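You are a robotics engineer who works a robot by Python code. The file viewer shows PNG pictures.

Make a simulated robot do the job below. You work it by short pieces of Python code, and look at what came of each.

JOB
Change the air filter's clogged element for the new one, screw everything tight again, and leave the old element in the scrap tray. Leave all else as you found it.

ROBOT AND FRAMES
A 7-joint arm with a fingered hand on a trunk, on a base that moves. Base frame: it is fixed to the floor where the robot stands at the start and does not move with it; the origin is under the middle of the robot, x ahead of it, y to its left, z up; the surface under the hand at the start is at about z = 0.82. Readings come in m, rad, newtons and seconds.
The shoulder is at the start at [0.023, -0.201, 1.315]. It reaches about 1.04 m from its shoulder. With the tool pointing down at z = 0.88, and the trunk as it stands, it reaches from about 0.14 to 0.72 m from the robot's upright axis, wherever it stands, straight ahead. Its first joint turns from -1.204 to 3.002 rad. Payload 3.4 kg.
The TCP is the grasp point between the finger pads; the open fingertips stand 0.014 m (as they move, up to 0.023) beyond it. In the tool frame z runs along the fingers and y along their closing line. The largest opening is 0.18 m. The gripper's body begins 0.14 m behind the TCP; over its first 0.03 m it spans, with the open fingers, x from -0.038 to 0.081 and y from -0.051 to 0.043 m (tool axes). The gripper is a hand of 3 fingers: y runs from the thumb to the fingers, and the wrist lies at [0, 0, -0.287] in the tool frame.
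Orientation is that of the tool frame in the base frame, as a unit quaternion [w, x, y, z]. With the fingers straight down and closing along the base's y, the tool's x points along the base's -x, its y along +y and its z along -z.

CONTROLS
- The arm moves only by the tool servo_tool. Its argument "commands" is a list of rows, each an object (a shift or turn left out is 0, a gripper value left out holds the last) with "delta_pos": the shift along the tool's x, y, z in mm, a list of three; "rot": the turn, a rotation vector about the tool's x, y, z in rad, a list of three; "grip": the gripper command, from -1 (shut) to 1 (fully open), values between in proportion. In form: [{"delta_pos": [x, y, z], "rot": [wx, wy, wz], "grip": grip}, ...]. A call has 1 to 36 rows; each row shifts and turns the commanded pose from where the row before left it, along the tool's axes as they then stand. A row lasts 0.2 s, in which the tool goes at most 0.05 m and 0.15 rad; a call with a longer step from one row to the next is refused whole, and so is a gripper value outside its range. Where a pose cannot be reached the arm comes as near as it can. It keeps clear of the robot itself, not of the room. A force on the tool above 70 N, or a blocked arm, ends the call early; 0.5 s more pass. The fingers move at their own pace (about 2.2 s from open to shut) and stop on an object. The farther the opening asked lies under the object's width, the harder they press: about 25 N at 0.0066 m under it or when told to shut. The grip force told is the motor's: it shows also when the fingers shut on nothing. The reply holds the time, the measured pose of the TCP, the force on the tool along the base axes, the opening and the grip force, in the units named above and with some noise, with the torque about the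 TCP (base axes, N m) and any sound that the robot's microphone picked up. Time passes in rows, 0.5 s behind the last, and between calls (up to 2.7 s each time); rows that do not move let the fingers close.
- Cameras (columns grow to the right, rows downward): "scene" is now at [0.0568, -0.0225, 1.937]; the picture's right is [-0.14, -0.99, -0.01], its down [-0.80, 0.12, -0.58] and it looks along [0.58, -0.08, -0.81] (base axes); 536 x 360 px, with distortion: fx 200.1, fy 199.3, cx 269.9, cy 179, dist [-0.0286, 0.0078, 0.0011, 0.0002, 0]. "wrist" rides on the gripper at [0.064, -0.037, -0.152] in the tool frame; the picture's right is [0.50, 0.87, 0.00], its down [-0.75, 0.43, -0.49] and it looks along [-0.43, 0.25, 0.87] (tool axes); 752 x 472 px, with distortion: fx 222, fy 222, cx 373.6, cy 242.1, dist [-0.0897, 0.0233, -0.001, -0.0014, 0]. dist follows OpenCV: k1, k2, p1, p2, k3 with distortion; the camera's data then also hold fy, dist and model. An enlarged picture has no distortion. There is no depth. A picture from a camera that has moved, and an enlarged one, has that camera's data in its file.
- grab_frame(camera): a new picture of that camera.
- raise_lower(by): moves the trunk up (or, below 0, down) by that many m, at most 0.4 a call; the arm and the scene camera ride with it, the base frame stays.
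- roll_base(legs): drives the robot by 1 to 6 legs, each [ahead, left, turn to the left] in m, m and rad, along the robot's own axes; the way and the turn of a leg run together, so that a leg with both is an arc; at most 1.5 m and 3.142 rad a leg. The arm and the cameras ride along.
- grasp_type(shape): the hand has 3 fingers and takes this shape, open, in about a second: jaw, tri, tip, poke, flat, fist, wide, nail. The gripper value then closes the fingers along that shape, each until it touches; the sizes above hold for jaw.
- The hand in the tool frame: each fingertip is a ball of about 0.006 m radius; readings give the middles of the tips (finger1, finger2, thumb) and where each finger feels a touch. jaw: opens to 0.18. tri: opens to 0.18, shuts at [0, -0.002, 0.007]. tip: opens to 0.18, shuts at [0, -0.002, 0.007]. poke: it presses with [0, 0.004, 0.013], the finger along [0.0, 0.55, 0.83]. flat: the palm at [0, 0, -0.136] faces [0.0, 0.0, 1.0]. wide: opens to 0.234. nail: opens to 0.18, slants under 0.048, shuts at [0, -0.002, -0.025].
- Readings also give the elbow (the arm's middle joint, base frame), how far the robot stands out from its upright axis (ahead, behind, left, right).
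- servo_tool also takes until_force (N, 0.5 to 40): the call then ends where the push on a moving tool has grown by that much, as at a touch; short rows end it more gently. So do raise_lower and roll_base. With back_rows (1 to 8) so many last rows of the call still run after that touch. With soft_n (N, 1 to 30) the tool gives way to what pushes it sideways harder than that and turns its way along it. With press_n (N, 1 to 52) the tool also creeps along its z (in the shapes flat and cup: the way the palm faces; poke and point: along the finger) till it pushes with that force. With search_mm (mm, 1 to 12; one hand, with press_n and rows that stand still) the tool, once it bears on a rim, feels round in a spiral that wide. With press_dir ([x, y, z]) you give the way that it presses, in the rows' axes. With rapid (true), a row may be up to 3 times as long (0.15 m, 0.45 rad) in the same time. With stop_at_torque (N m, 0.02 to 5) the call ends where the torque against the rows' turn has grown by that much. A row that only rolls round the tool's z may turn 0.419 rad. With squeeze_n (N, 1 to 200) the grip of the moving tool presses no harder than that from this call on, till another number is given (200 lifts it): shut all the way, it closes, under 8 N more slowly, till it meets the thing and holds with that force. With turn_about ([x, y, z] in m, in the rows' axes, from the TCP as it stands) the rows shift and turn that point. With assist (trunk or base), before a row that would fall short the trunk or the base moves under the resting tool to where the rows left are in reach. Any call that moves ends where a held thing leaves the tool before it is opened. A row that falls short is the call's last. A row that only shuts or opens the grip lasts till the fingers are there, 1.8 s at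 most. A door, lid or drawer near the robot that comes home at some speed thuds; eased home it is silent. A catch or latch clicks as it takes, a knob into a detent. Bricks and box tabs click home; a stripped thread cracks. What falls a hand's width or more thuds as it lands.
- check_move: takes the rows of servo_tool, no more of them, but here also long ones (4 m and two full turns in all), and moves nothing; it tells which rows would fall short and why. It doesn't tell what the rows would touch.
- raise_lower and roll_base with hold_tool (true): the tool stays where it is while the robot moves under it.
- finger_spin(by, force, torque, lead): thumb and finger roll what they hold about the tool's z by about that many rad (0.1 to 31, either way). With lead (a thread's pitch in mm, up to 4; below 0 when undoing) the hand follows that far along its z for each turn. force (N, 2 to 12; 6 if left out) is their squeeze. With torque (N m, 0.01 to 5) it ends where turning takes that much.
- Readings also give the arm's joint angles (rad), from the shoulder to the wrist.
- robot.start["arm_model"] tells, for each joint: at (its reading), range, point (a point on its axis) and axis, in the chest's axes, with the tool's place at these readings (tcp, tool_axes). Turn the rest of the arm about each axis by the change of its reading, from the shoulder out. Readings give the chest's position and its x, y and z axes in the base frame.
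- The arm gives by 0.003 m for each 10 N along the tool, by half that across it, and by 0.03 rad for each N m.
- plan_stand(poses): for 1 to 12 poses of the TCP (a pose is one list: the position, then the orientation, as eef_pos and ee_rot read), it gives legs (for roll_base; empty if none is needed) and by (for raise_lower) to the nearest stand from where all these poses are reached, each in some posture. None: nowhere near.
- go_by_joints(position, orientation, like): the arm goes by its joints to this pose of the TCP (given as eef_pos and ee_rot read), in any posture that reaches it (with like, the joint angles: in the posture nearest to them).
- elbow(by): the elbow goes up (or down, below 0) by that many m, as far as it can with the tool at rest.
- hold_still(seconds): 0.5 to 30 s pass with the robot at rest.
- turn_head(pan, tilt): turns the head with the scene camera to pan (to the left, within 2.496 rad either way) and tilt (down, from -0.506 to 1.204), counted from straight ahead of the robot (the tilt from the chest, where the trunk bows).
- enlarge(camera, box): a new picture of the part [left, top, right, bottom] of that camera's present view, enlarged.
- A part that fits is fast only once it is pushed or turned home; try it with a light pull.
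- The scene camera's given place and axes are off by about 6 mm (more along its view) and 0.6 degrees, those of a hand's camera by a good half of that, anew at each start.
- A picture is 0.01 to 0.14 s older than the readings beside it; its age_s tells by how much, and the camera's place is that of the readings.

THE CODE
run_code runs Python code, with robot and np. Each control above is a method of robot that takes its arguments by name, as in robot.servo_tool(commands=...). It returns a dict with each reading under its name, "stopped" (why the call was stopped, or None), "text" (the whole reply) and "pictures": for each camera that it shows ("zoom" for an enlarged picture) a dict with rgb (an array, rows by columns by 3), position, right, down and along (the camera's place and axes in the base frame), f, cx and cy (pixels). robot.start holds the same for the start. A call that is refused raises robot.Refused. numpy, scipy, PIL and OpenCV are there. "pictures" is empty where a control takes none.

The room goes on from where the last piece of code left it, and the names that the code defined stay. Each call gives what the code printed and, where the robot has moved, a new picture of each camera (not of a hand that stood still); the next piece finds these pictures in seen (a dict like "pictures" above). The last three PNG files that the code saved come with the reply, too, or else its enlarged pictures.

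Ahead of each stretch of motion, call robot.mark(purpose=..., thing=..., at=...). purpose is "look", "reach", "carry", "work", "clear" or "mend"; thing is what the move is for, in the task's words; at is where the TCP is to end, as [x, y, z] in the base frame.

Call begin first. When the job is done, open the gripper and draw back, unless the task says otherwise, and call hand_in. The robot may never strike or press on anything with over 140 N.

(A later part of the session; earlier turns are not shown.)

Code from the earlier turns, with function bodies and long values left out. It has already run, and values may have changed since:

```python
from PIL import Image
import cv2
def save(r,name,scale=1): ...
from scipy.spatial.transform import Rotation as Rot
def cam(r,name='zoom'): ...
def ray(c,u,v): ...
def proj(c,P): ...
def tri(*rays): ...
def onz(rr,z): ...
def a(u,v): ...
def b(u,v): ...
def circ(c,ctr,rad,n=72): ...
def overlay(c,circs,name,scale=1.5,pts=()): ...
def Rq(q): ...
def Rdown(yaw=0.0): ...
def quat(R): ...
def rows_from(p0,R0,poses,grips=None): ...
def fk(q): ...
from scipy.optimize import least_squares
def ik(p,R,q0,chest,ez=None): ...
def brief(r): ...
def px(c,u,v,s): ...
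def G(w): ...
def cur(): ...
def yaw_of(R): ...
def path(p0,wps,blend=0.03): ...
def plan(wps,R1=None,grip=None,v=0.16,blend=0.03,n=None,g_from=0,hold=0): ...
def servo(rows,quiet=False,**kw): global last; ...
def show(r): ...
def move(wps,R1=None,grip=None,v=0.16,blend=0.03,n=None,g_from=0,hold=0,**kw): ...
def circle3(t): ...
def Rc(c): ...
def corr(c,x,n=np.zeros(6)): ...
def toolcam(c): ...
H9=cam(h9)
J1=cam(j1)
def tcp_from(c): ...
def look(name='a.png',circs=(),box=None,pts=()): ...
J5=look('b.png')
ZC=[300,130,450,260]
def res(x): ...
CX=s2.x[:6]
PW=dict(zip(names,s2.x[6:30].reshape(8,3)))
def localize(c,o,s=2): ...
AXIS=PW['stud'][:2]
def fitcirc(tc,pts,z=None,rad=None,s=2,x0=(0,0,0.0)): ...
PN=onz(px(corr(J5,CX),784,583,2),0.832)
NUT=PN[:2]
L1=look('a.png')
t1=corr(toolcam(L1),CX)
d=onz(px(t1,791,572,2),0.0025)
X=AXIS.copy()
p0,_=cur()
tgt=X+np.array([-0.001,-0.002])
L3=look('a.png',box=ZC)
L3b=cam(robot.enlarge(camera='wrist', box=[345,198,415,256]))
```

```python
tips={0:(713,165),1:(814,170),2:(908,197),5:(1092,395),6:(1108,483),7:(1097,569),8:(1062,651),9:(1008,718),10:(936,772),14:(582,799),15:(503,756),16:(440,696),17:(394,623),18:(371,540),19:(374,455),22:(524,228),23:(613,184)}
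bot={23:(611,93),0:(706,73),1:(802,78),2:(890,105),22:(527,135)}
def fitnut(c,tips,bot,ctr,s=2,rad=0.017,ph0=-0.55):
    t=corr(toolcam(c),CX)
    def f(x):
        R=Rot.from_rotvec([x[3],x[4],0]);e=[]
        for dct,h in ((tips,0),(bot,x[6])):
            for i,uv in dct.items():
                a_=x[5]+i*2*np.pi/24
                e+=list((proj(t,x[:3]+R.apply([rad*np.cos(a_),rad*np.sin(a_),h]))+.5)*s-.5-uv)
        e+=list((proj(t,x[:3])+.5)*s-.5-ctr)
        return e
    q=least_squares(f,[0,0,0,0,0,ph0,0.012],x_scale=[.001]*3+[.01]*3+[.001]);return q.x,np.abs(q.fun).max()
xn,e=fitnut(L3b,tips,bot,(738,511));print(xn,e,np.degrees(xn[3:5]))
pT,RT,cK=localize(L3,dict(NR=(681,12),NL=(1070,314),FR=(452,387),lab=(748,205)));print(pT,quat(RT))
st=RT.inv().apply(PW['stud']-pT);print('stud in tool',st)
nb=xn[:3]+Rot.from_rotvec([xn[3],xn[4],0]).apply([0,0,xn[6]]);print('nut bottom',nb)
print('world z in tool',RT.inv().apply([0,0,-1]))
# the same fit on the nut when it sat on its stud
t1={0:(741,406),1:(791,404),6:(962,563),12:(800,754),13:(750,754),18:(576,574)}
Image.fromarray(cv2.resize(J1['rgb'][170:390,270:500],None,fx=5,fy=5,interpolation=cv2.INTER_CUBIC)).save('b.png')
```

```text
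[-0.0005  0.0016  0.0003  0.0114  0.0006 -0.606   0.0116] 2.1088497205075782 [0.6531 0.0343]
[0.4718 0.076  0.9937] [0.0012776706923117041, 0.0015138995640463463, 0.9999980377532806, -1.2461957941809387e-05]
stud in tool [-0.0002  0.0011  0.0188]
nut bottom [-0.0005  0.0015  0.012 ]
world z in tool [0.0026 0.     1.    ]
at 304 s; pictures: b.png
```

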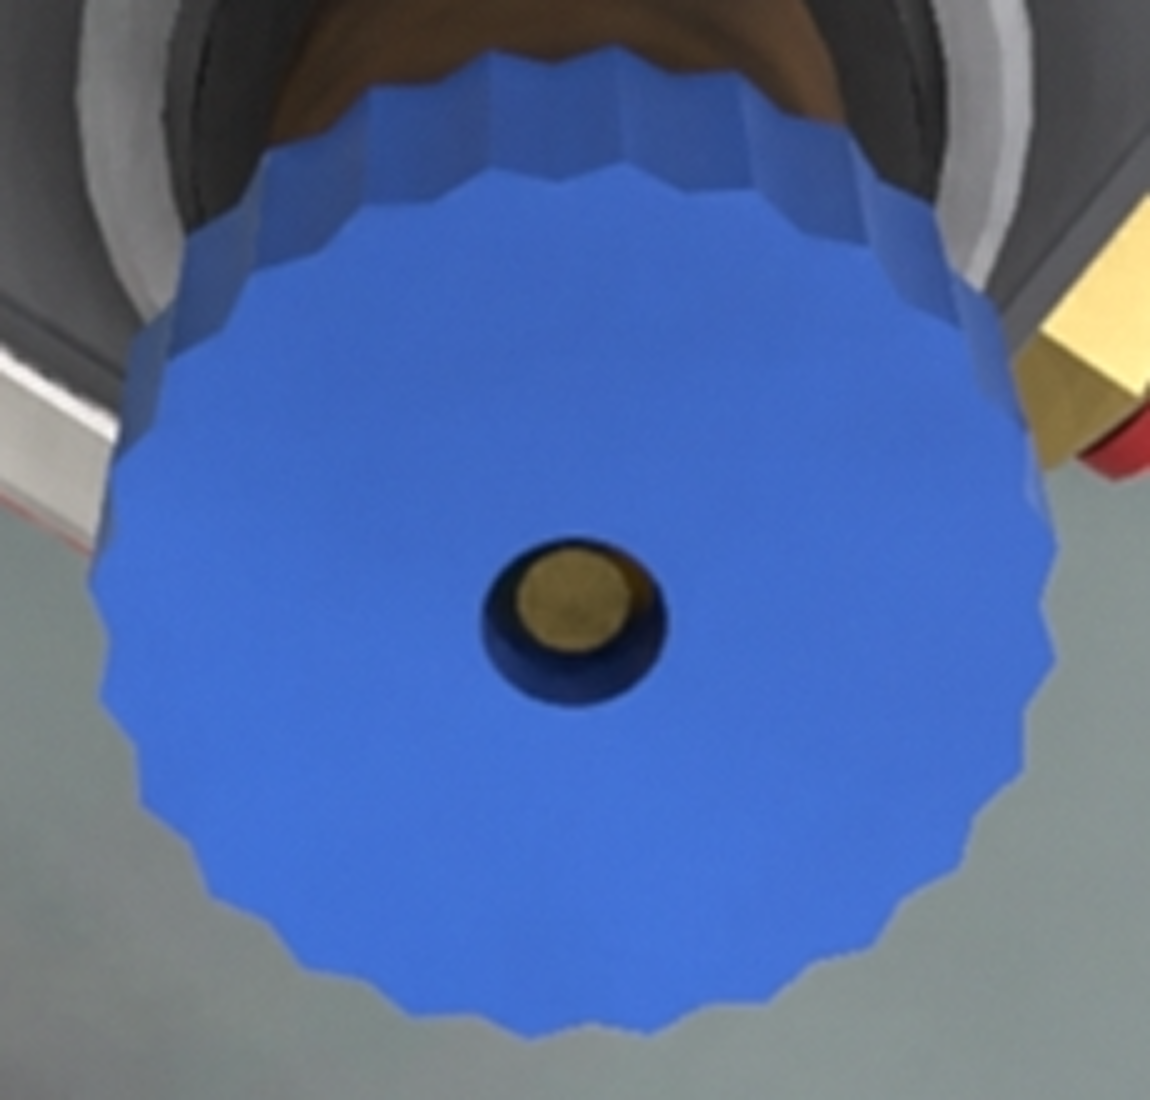

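```python
cv=lambda u,v:(2*(270+(u+.5)/5)-.5,2*(170+(v+.5)/5)-.5)
T1={0:(493,165),1:(625,161),2:(755,187),3:(870,246),4:(963,331),6:(1058,547),7:(1056,660),8:(1024,772),9:(960,867),10:(873,947),11:(768,1004),12:(650,1037),13:(528,1040),14:(411,1017),15:(302,968),16:(210,895),17:(139,803),18:(99,696),19:(88,580),21:(168,360),22:(252,272),23:(364,204)}
B1={0:(490,50),1:(618,44),2:(739,70),23:(371,85),22:(265,152)}
pJ,RJ,_=localize(J1,dict(nut=(770,588),stud=(769,580),NL=(1141,133),lab=(739,4)))
print('nut top by world model',RJ.inv().apply(PW['nut']-pJ),'z in tool',RJ.inv().apply([0,0,-1]))
for rad in (0.017,0.0173,0.0175):
    x1,e=fitnut(J1,{k:cv(*v) for k,v in T1.items()},{k:cv(*v) for k,v in B1.items()},cv(575,623),rad=rad);print(rad,x1,e)
    xn,e=fitnut(L3b,tips,bot,(738,511),rad=rad);print('   now',xn)
```

```text
nut top by world model [-0.0015  0.0005  0.0029] z in tool [0.0003 0.0012 1.    ]
0.017 [ 0.0004 -0.0007 -0.0016 -0.0037 -0.0026 -0.698   0.0118] 1.0180695675028346
   now [-0.0005  0.0016  0.0003  0.0114  0.0006 -0.606   0.0116]
0.0173 [-0.0007 -0.      0.001  -0.0037 -0.0026 -0.698   0.012 ] 1.0180695510689475
   now [-0.0016  0.0023  0.003   0.0114  0.0006 -0.606   0.0118]
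0.0175 [-0.0014  0.0004  0.0027 -0.0037 -0.0026 -0.698   0.0121] 1.0180695353938063
   now [-0.0023  0.0028  0.0047  0.0114  0.0006 -0.606   0.012 ]
at 304 s; pictures: none, as the robot has not moved
```

```python
rows=[{'delta_pos':[1.1,-0.8,0]},{'delta_pos':[1.0,-0.8,0]},{'delta_pos':[0,0,0.5]}]+[{'delta_pos':[0,0,1.0]}]*13
r=servo(rows,until_force=3.0)
L4=look('a.png',box=ZC)
L4b=cam(robot.enlarge(camera='wrist', box=[345,198,415,256]))
Image.fromarray(L4b['rgb']).resize((1504,944),Image.BICUBIC).save('b.png')
```

```text
time: 307.9
eef_pos: [0.4691, 0.0737, 0.9868]
ee_rot: [0.003, 0.002, 1.0, 0.001]
ft_force: [0.2, 0.9, 1.9]
moment: [0.02, 0.01, 0.0]
finger_gap: 0.03
finger_force: 10.0
fingertips: [[0.0182, 0.0113, 0.0067], [-0.0198, 0.012, 0.0071], [0.0, -0.0193, 0.0061]]
touch: [[0.014, 0.0088, 0.0066], [-0.0168, 0.0111, 0.007], [-0.0003, -0.015, 0.0074]]
joint angles: [1.023, 0.771, -1.316, 2.203, 1.169, -1.681, -0.208]
joints allow a turn about the tool's z of: [3.316, -2.793]
stopped in row 16: the force on the tool changed by as much as was asked; the commanded pose now lies on the row's line, as far along as the tool got
--
tcp by cam [0.4696 0.0737 0.9843]
at 308 s; pictures: scene, wrist, a.png, b.png
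```

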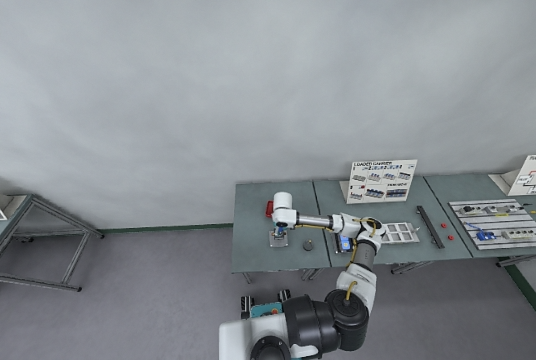

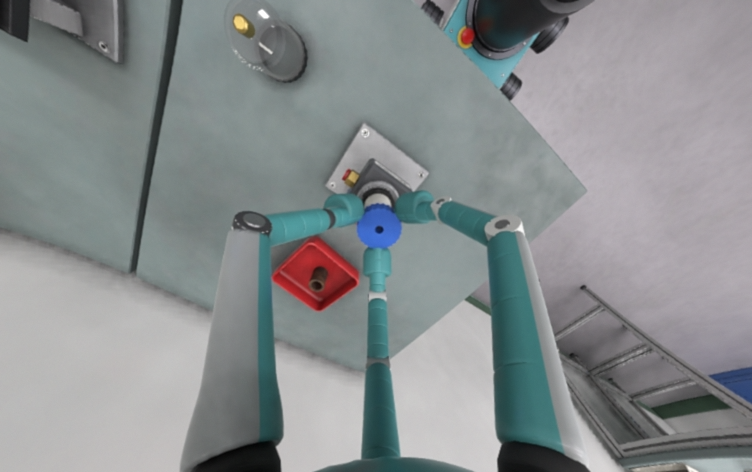

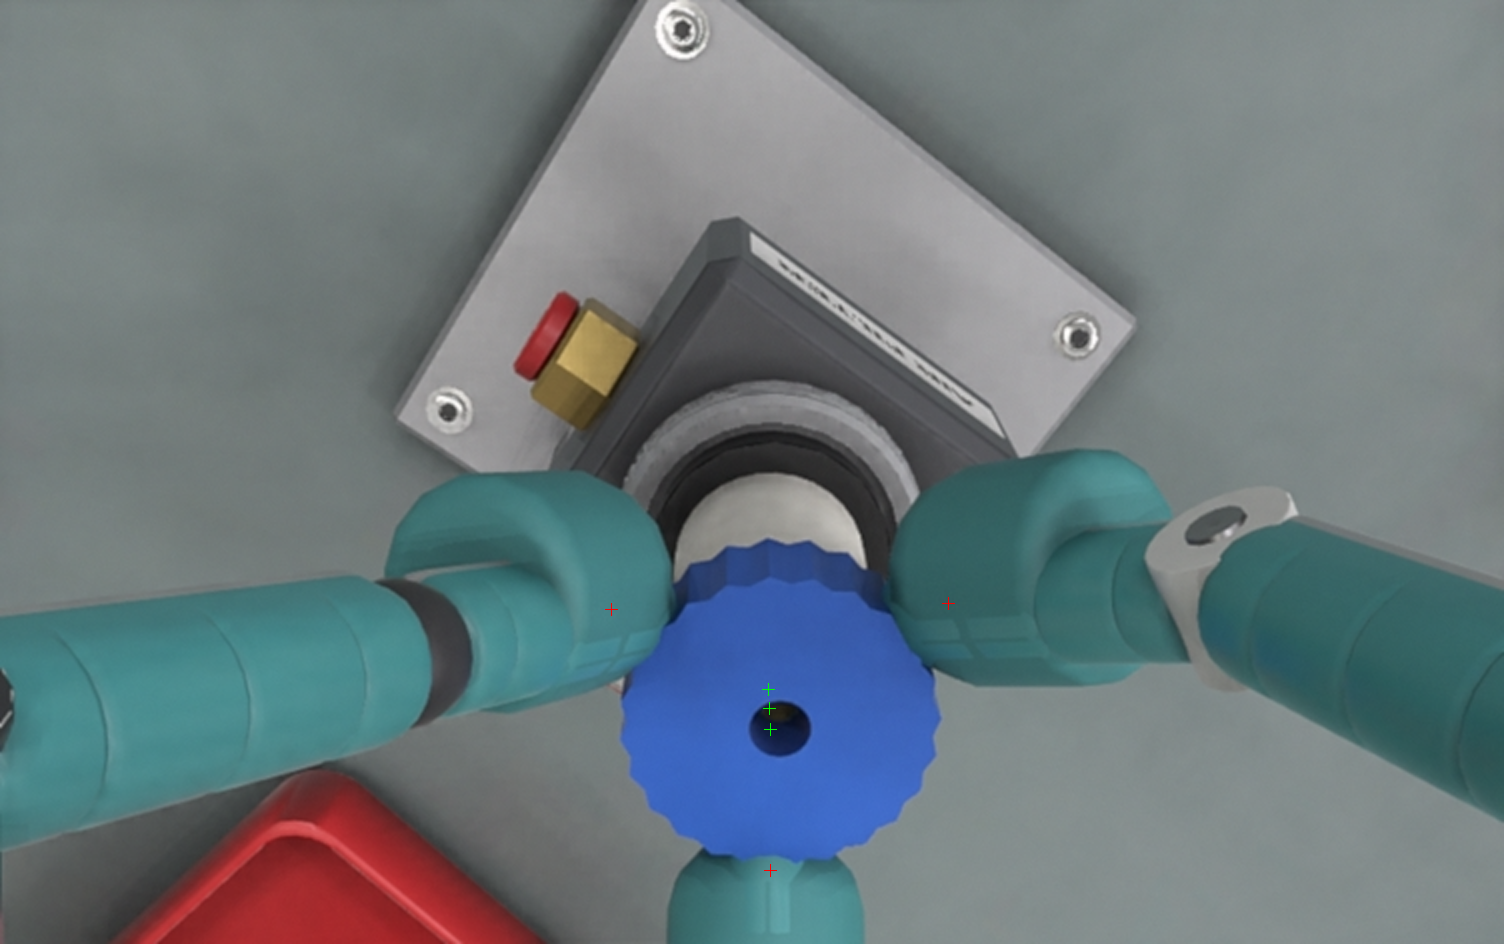

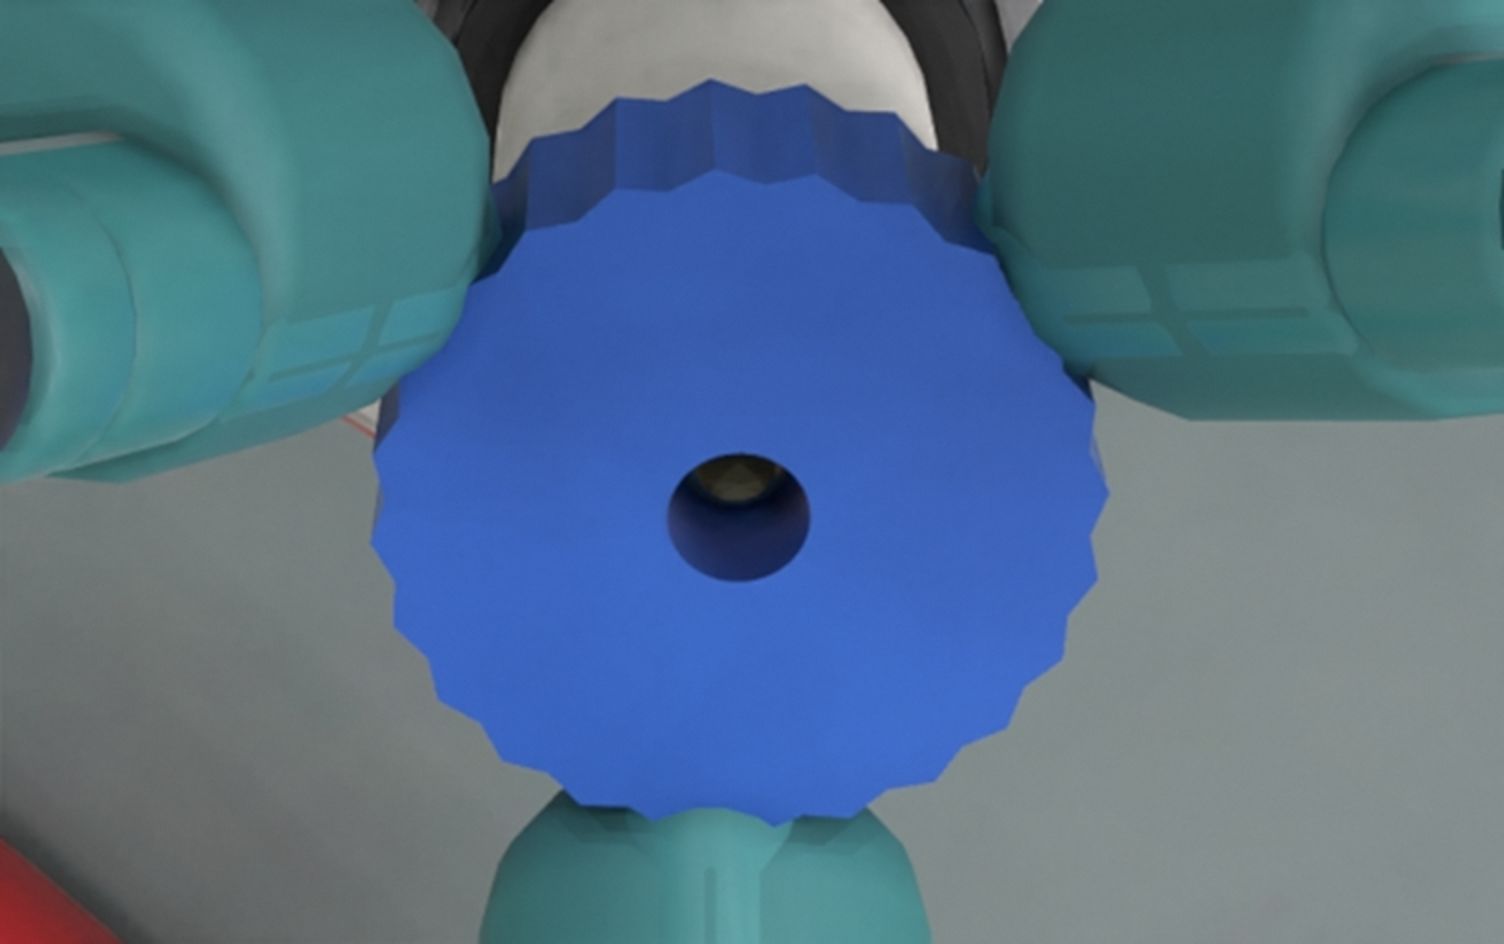

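```python
pT,RT,cK=localize(L4,dict(NR=(682,30),NL=(1080,338),FR=(448,411),lab=(751,232)));print(pT)
d=RT.inv().apply(np.array([*AXIS,pT[2]])-pT)*1000;print(d)
robot.mark(purpose='work',thing='screw the retaining nut tight',at=[*AXIS,0.979])
r=servo([{'grip':G(0.044)},{'delta_pos':[d[0]/2,d[1]/2,1.0]},{'delta_pos':[d[0]/2,d[1]/2,1.0]}],squeeze_n=200)
L5=look('a.png')
```

```text
[0.4698 0.0742 0.9844]
[-2.2785  2.9399  0.012 ]
time: 309.9
eef_pos: [0.4722, 0.0776, 0.9844]
ee_rot: [0.003, 0.002, 1.0, 0.0]
ft_force: [0.1, -0.2, -0.6]
moment: [0.02, 0.04, -0.01]
finger_gap: 0.0443
finger_force: 0.0
fingertips: [[0.024, 0.0143, 0.007], [-0.0248, 0.0134, 0.0066], [0.0004, -0.028, 0.0065]]
joint angles: [1.021, 0.759, -1.319, 2.192, 1.162, -1.681, -0.208]
joints allow a turn about the tool's z of: [3.316, -2.793]
--
tcp by cam [0.4722 0.0775 0.9822]
at 310 s; pictures: scene, wrist, a.png
```

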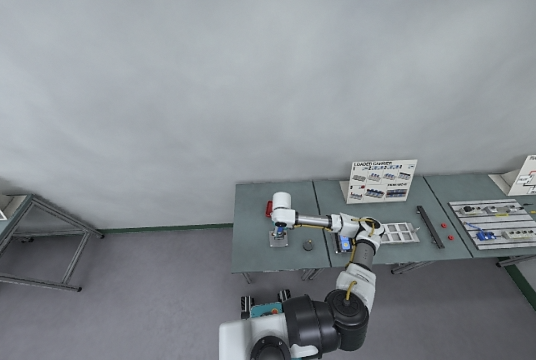

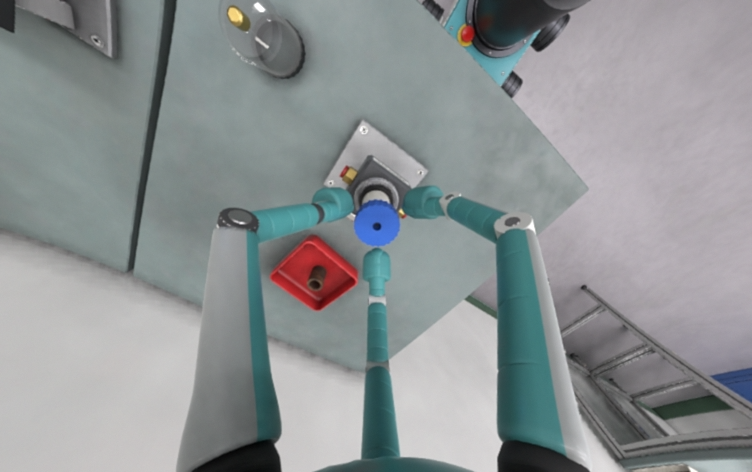

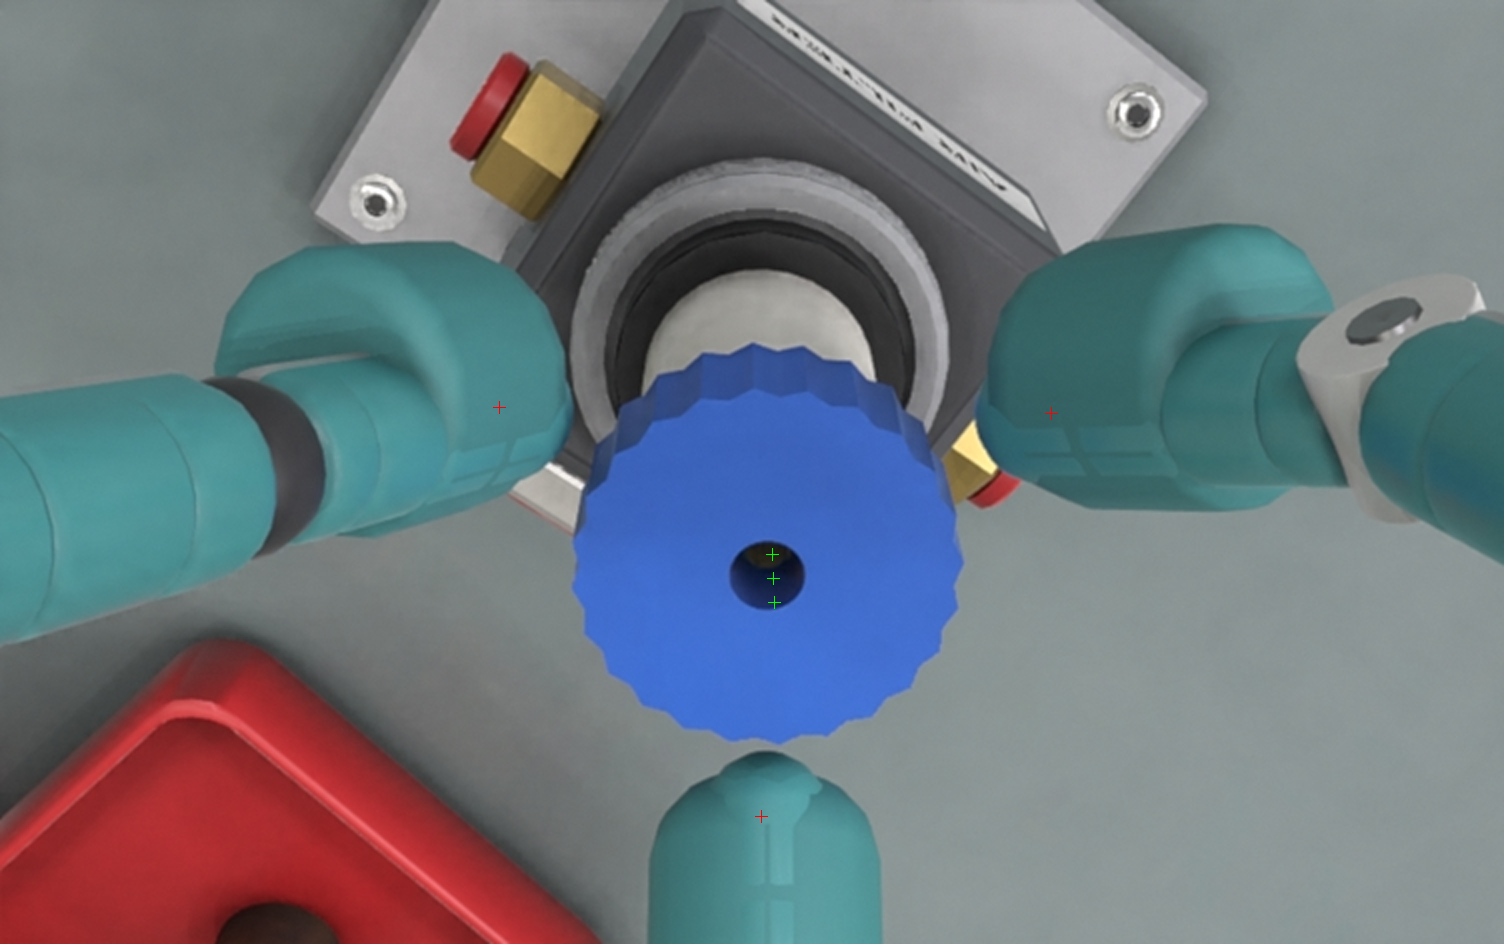

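```python
r=robot.finger_spin(by=31,force=7,torque=0.25,lead=1.0);last=r;show(r)
L6=look('a.png')
```

```text
time: 371.9
eef_pos: [0.4718, 0.077, 0.9791]
ee_rot: [-0.004, 0.997, 0.083, 0.0]
ft_force: [0.3, -0.6, -1.1]
mean force: [-0.14, -0.01, -0.01]
moment: [0.01, 0.03, 0.01]
finger_gap: 0.0429
finger_force: 0.1
fingertips: [[0.024, 0.0143, 0.007], [-0.0234, 0.0138, 0.0074], [0.0004, -0.028, 0.0065]]
joint angles: [0.621, 0.56, -0.86, 2.166, 0.929, -2.012, 2.569]
fingers rolled: 18.675
strokes: 7
--
tcp by cam [0.4709 0.0768 0.9782]
at 372 s; pictures: scene, wrist, a.png
```

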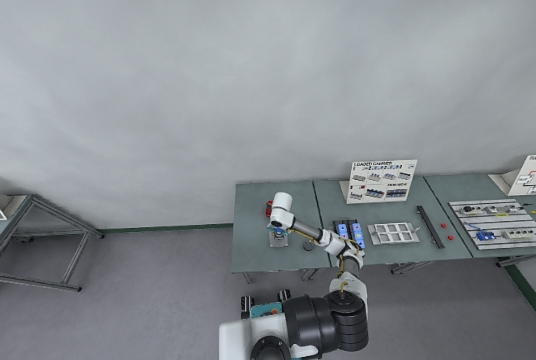

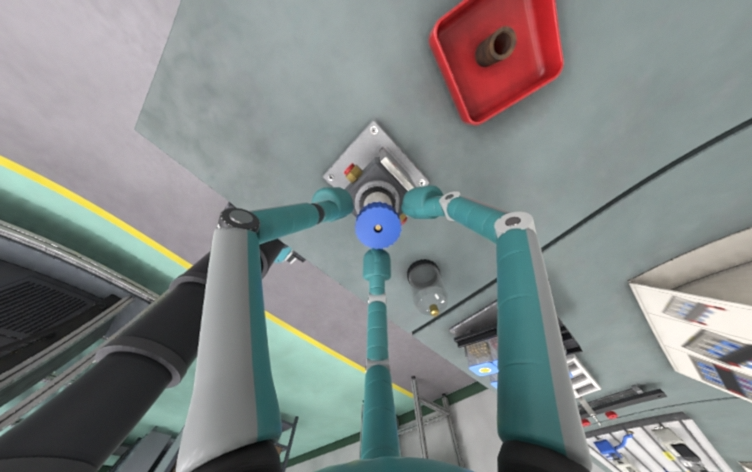

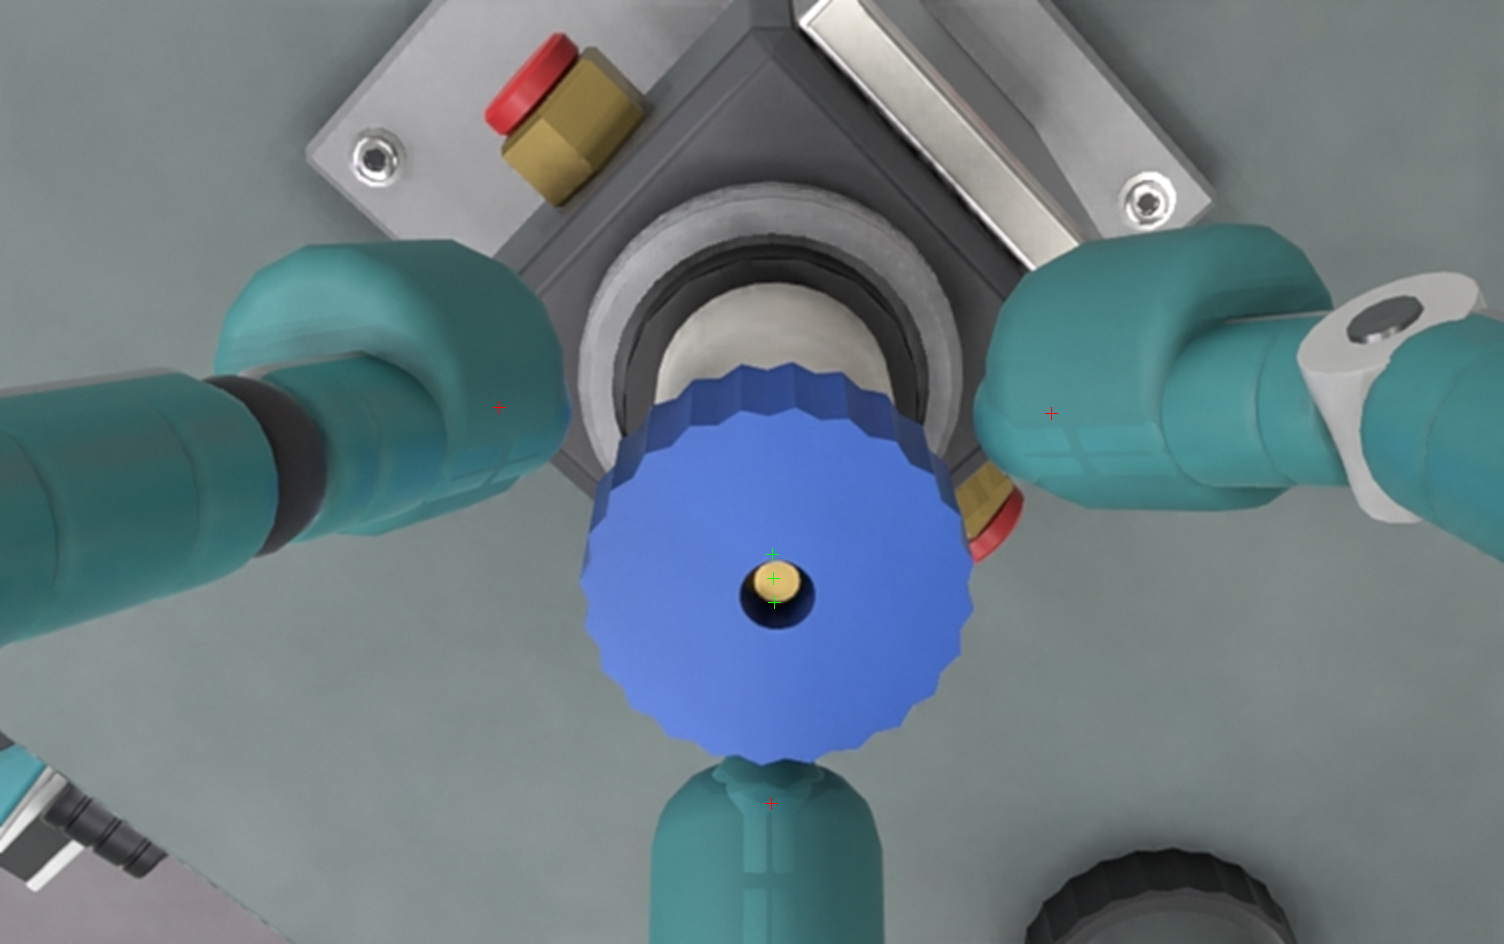

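```python
print(r['text'])
r=robot.finger_spin(by=12,force=7,torque=0.25,lead=1.0);last=r;show(r)
L7=look('a.png')
```

```text
time: 371.9
eef_pos: [0.4718, 0.077, 0.9791]
ee_rot: [-0.004, 0.997, 0.083, 0.0]
ft_force: [0.3, -0.6, -1.1]
mean force: [-0.14, -0.01, -0.01]
moment: [0.01, 0.03, 0.01]
finger_gap: 0.0429
finger_force: 0.1
shape: tip
fingertips: [[0.024, 0.0143, 0.007], [-0.0234, 0.0138, 0.0074], [0.0004, -0.028, 0.0065]]
joint angles: [0.621, 0.56, -0.86, 2.166, 0.929, -2.012, 2.569]
elbow: [0.2533, -0.1847, 1.1336]
trunk travel left (down, up): [-0.502, 0.04]
robot x, y, heading: [0.0205, 0.1985, -0.003]
stands out: [0.531, 0.271, 0.267, 0.471]
chest position: [0.024, 0.1932, 1.3971]
chest axes: [[1.0, -0.0014, -0.0034], [0.0014, 1.0, 0.0036], [0.0034, -0.0036, 1.0]]
head pan, tilt: [-0.14, 0.948]
fingers rolled: 18.675
strokes: 7
time: 426.6
eef_pos: [0.4718, 0.0755, 0.9756]
ee_rot: [-0.01, 0.811, 0.585, -0.002]
ft_force: [-0.8, 1.1, -0.7]
mean force: [-0.37, -0.1, 0.1]
moment: [0.0, -0.04, 0.01]
finger_gap: 0.0423
finger_force: 0.2
fingertips: [[0.0243, 0.0144, 0.0076], [-0.0234, 0.0138, 0.0074], [0.0004, -0.028, 0.0065]]
joint angles: [0.689, 0.621, -0.942, 2.162, 1.0, -1.934, 1.524]
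fingers rolled: 8.308
strokes: 6
stopped: the twist at the wrist rose to the torque asked for
--
tcp by cam [0.4708 0.0756 0.9755]
at 427 s; pictures: scene, wrist, a.png
```

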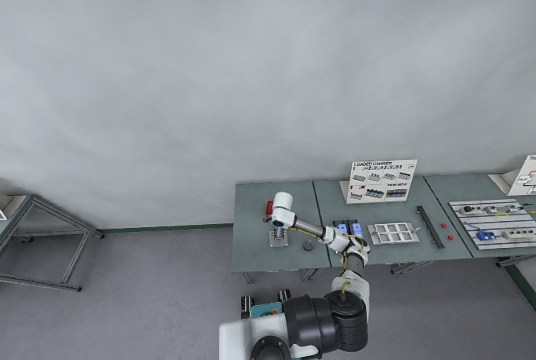

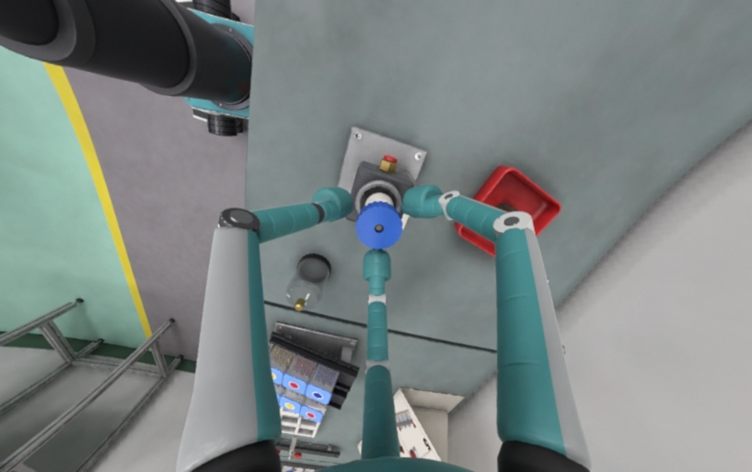

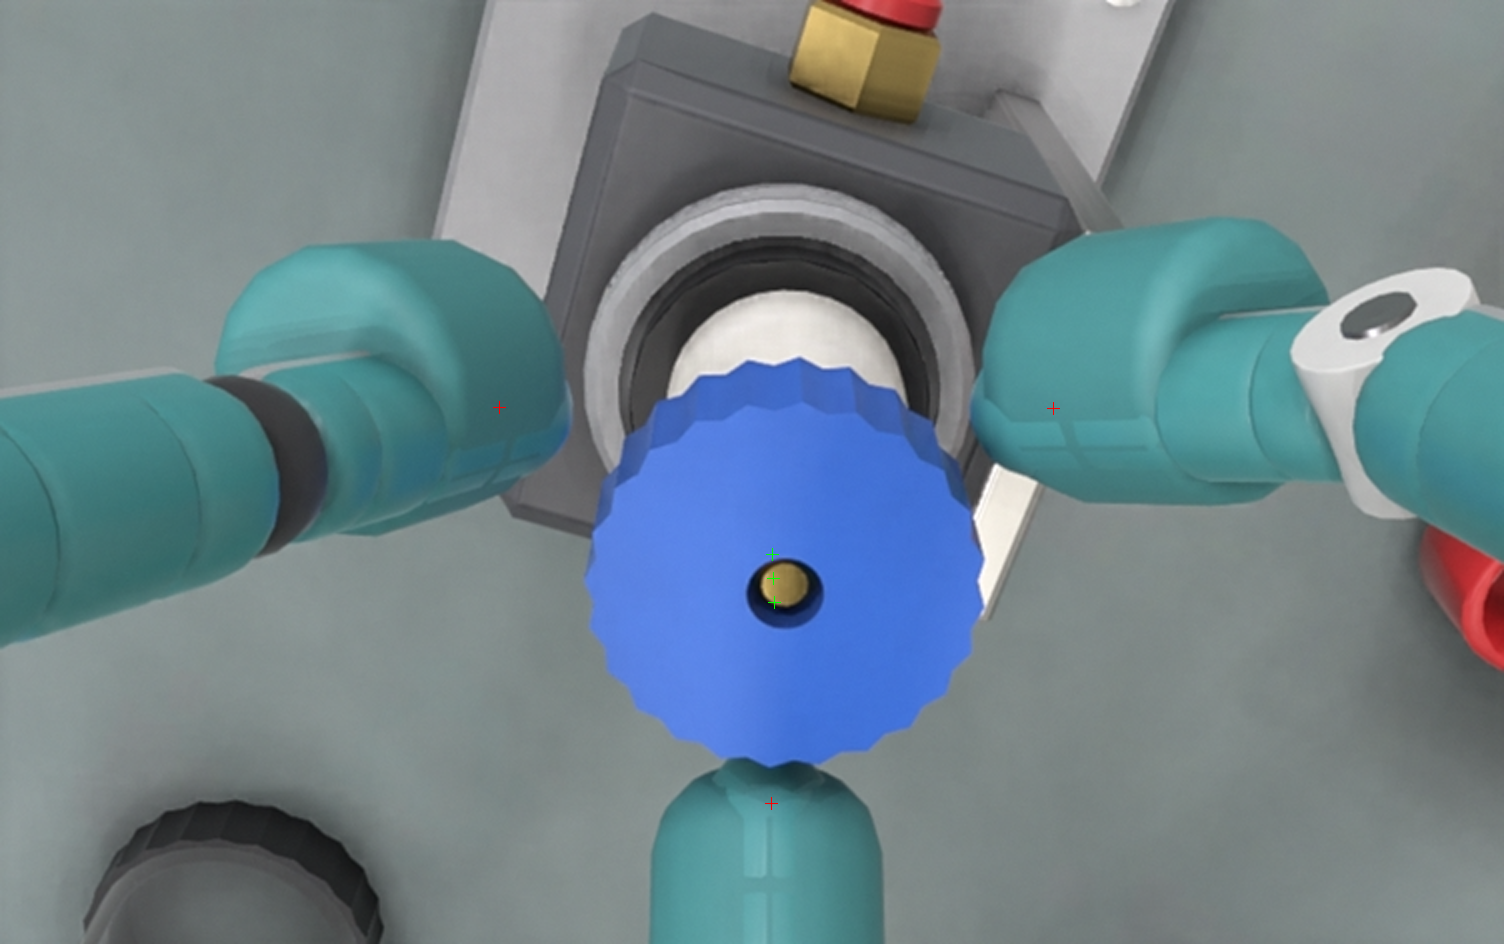

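```python
p0,R0=cur();yw=yaw_of(R0);print(yw)
rv=(R0.inv()*Rdown(yw)).as_rotvec();print(rv)
r=servo([{'delta_pos':[0.6,1.0,-1.5],'rot':[float(rv[0]),float(rv[1]),0]},{},{'grip':-1},{},{}])
NB=[345,198,415,256]
M0=cam(robot.enlarge(camera='wrist', box=NB));Image.fromarray(M0['rgb']).save('a.png')
r=servo([{'rot':[0,0,0.025]}]*24,stop_at_torque=0.4)
M1=cam(robot.enlarge(camera='wrist', box=NB));Image.fromarray(M1['rgb']).save('b.png')
print(yaw_of(cur()[1]))
```

```text
-1.891719046526502
[-0.0186 -0.0085 -0.0001]
time: 428.9
eef_pos: [0.472, 0.0768, 0.978]
ee_rot: [0.0, 0.81, 0.587, 0.001]
ft_force: [-1.3, 0.7, -0.5]
mean force: [-0.26, 0.11, 0.13]
moment: [0.0, -0.04, 0.01]
finger_gap: 0.0315
finger_force: 17.1
fingertips: [[0.0173, 0.0106, 0.0068], [-0.0171, 0.0101, 0.0071], [0.0001, -0.0186, 0.0059]]
touch: [[0.0148, 0.0088, 0.0072], [-0.0138, 0.0079, 0.007], [0.0003, -0.017, 0.0066]]
joint angles: [0.716, 0.635, -0.979, 2.175, 1.0, -1.918, 1.548]
joints allow a turn about the tool's z of: [1.396, -4.712]
--
time: 434.0
eef_pos: [0.4714, 0.077, 0.9769]
ee_rot: [0.003, 0.885, 0.465, -0.002]
ft_force: [-1.2, 0.7, -0.1]
moment: [0.01, -0.02, 0.44]
finger_gap: 0.0315
finger_force: 24.7
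fingertips: [[0.017, 0.0099, 0.0068], [-0.0171, 0.0101, 0.0071], [-0.0007, -0.0212, 0.0056]]
touch: [[0.0146, 0.0079, 0.0067], [-0.0149, 0.0075, 0.0073], [-0.0003, -0.0181, 0.0056]]
joint angles: [0.885, 0.714, -1.178, 2.18, 1.094, -1.784, 1.915]
joints allow a turn about the tool's z of: [1.222, -5.061]
stopped in row 14: the torque grew by the amount asked; the commanded pose is now the measured one
--
-2.1740232113344793
at 434 s; pictures: scene, wrist, a.png, b.png
```

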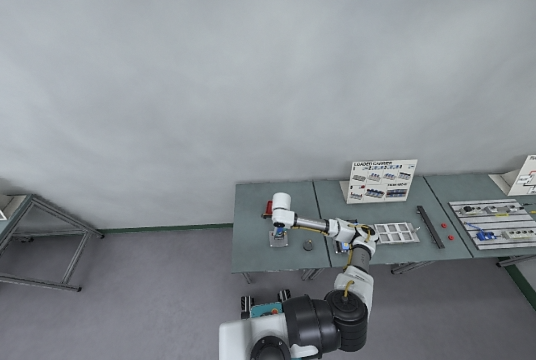

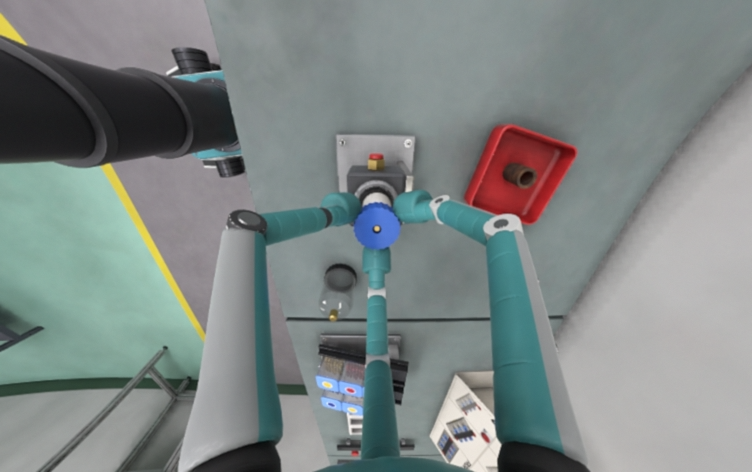

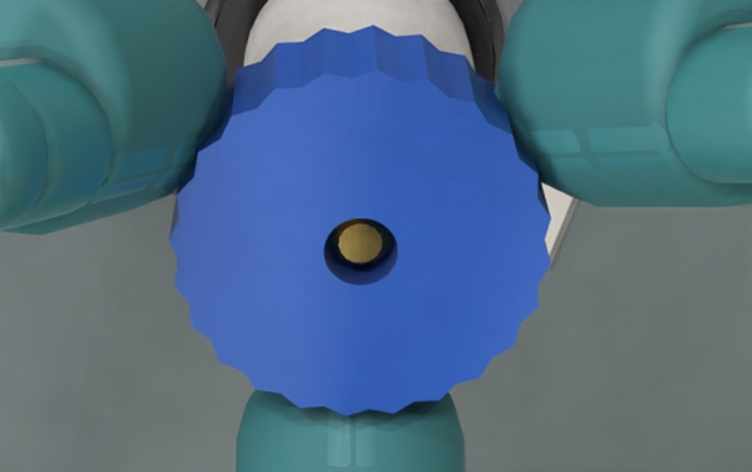

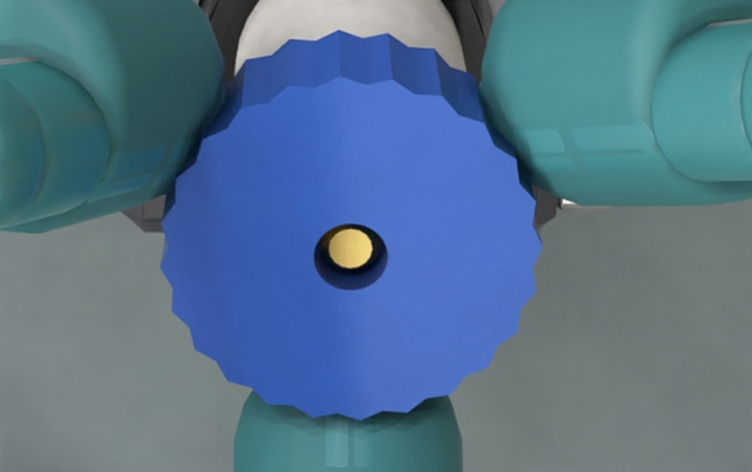

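```python
cH9=corr(H9,CX)
P,e=tri(px(cH9,398,356,1),ray(corr(seen['wrist'],CX),333,316));print(P,e)
print(onz(px(cH9,398,356,1),0.9145))
BOWL=onz(px(cH9,398,356,1),0.9145)[:2]
robot.mark(purpose='clear',thing='retaining nut',at=[*X,1.02])
r=servo([{'grip':G(0.05)}],quiet=True)
M2=cam(robot.enlarge(camera='wrist', box=NB));Image.fromarray(M2['rgb']).save('b.png')
robot.mark(purpose='reach',thing='filter bowl',at=[*BOWL,0.868])
p0,_=cur()
r=move([[p0[0],p0[1],1.03],[0.42,-0.05,1.01],[*BOWL,0.96],[*BOWL,0.868]],Rdown(0),grip=G(0.072),g_from=0.2,v=0.16,blend=0.03)
HB=[280,140,470,300]
N1=look('a.png',box=HB)
```

```text
[ 0.4005 -0.0861  0.9095] [0.0006, 0.0006]
[ 0.3983 -0.0883  0.9145]
time: 440.4
eef_pos: [0.3987, -0.0895, 0.8687]
ee_rot: [0.003, 0.0, 1.0, 0.001]
ft_force: [0.0, -0.5, -0.4]
moment: [-0.01, -0.01, 0.0]
finger_gap: 0.0712
finger_force: 0.1
fingertips: [[0.0357, 0.0213, 0.0063], [-0.0356, 0.0209, 0.0073], [0.0006, -0.0422, 0.0069]]
joint angles: [0.798, 1.185, -1.454, 2.236, 0.949, -1.288, -0.447]
joints allow a turn about the tool's z of: [4.189, -2.618]
--
tcp by cam [ 0.3987 -0.0887  0.8666]
at 440 s; pictures: scene, wrist, b.png, a.png
```

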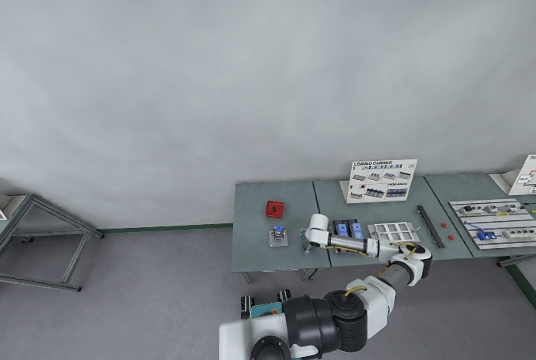

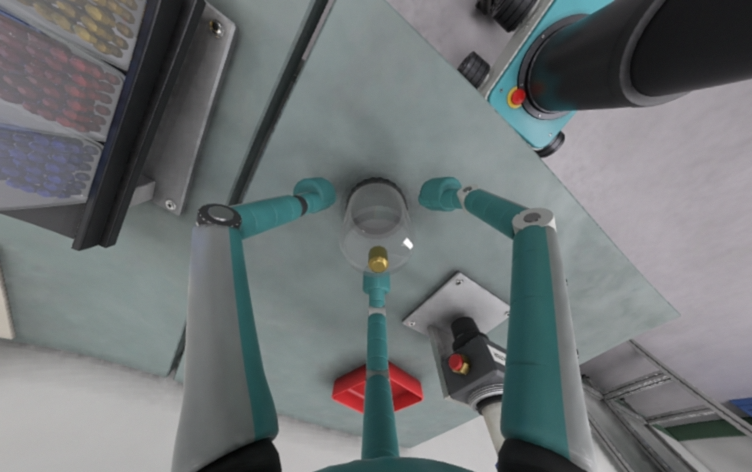

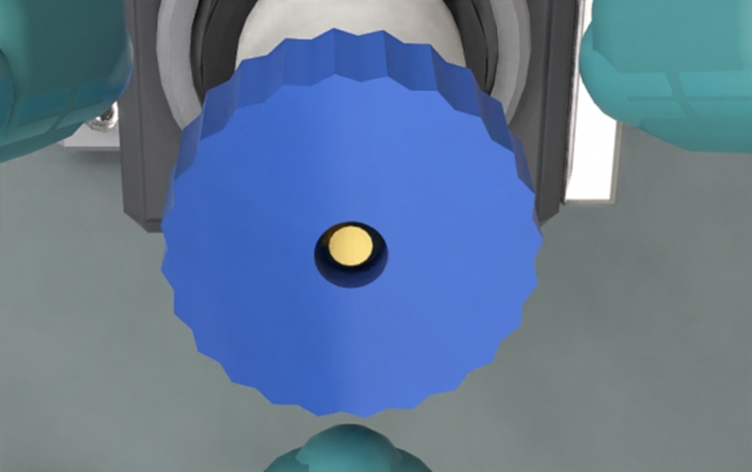

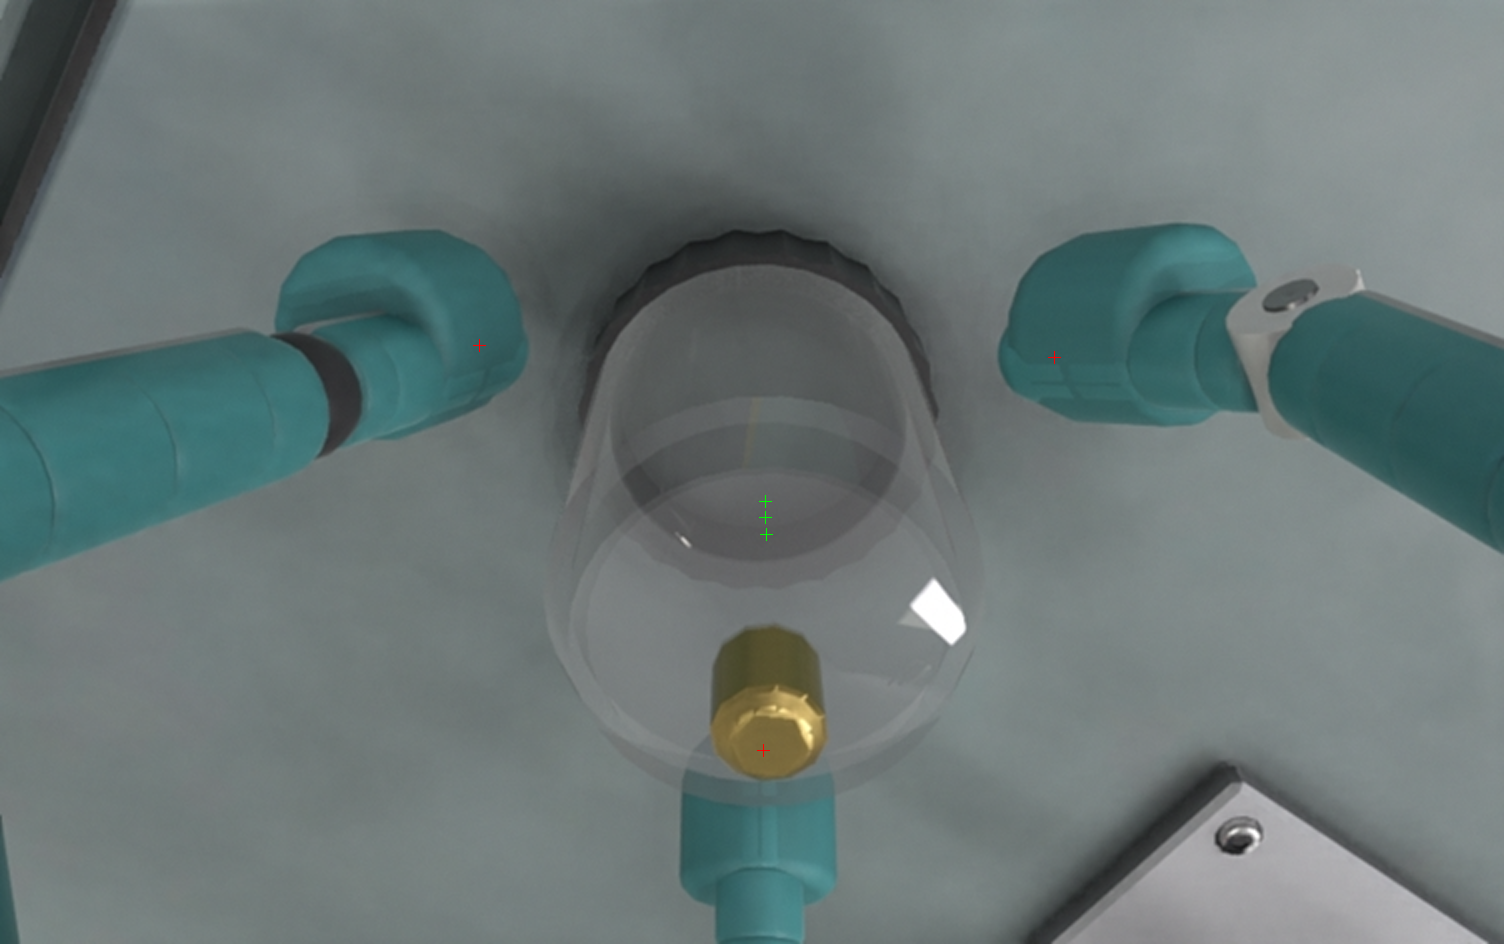

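```python
r=servo([{'grip':-1},{},{},{}],squeeze_n=12)
N2=look('a.png',box=HB)
```

```text
time: 442.3
eef_pos: [0.3985, -0.0894, 0.8685]
ee_rot: [0.003, 0.0, 1.0, 0.002]
ft_force: [-0.5, -0.8, 0.0]
mean force: [-0.1, -0.02, 0.02]
moment: [0.03, 0.0, -0.03]
finger_gap: 0.0469
finger_force: 12.5
fingertips: [[0.0254, 0.015, 0.0069], [-0.0258, 0.0168, 0.007], [0.0, -0.0273, 0.0061]]
touch: [[0.0229, 0.0133, 0.0067], [-0.0227, 0.014, 0.0067], [-0.0002, -0.0238, 0.0074]]
joint angles: [0.796, 1.187, -1.454, 2.238, 0.948, -1.286, -0.447]
joints allow a turn about the tool's z of: [4.189, -2.618]
--
tcp by cam [ 0.3985 -0.0887  0.8665]
at 442 s; pictures: scene, wrist, a.png
```

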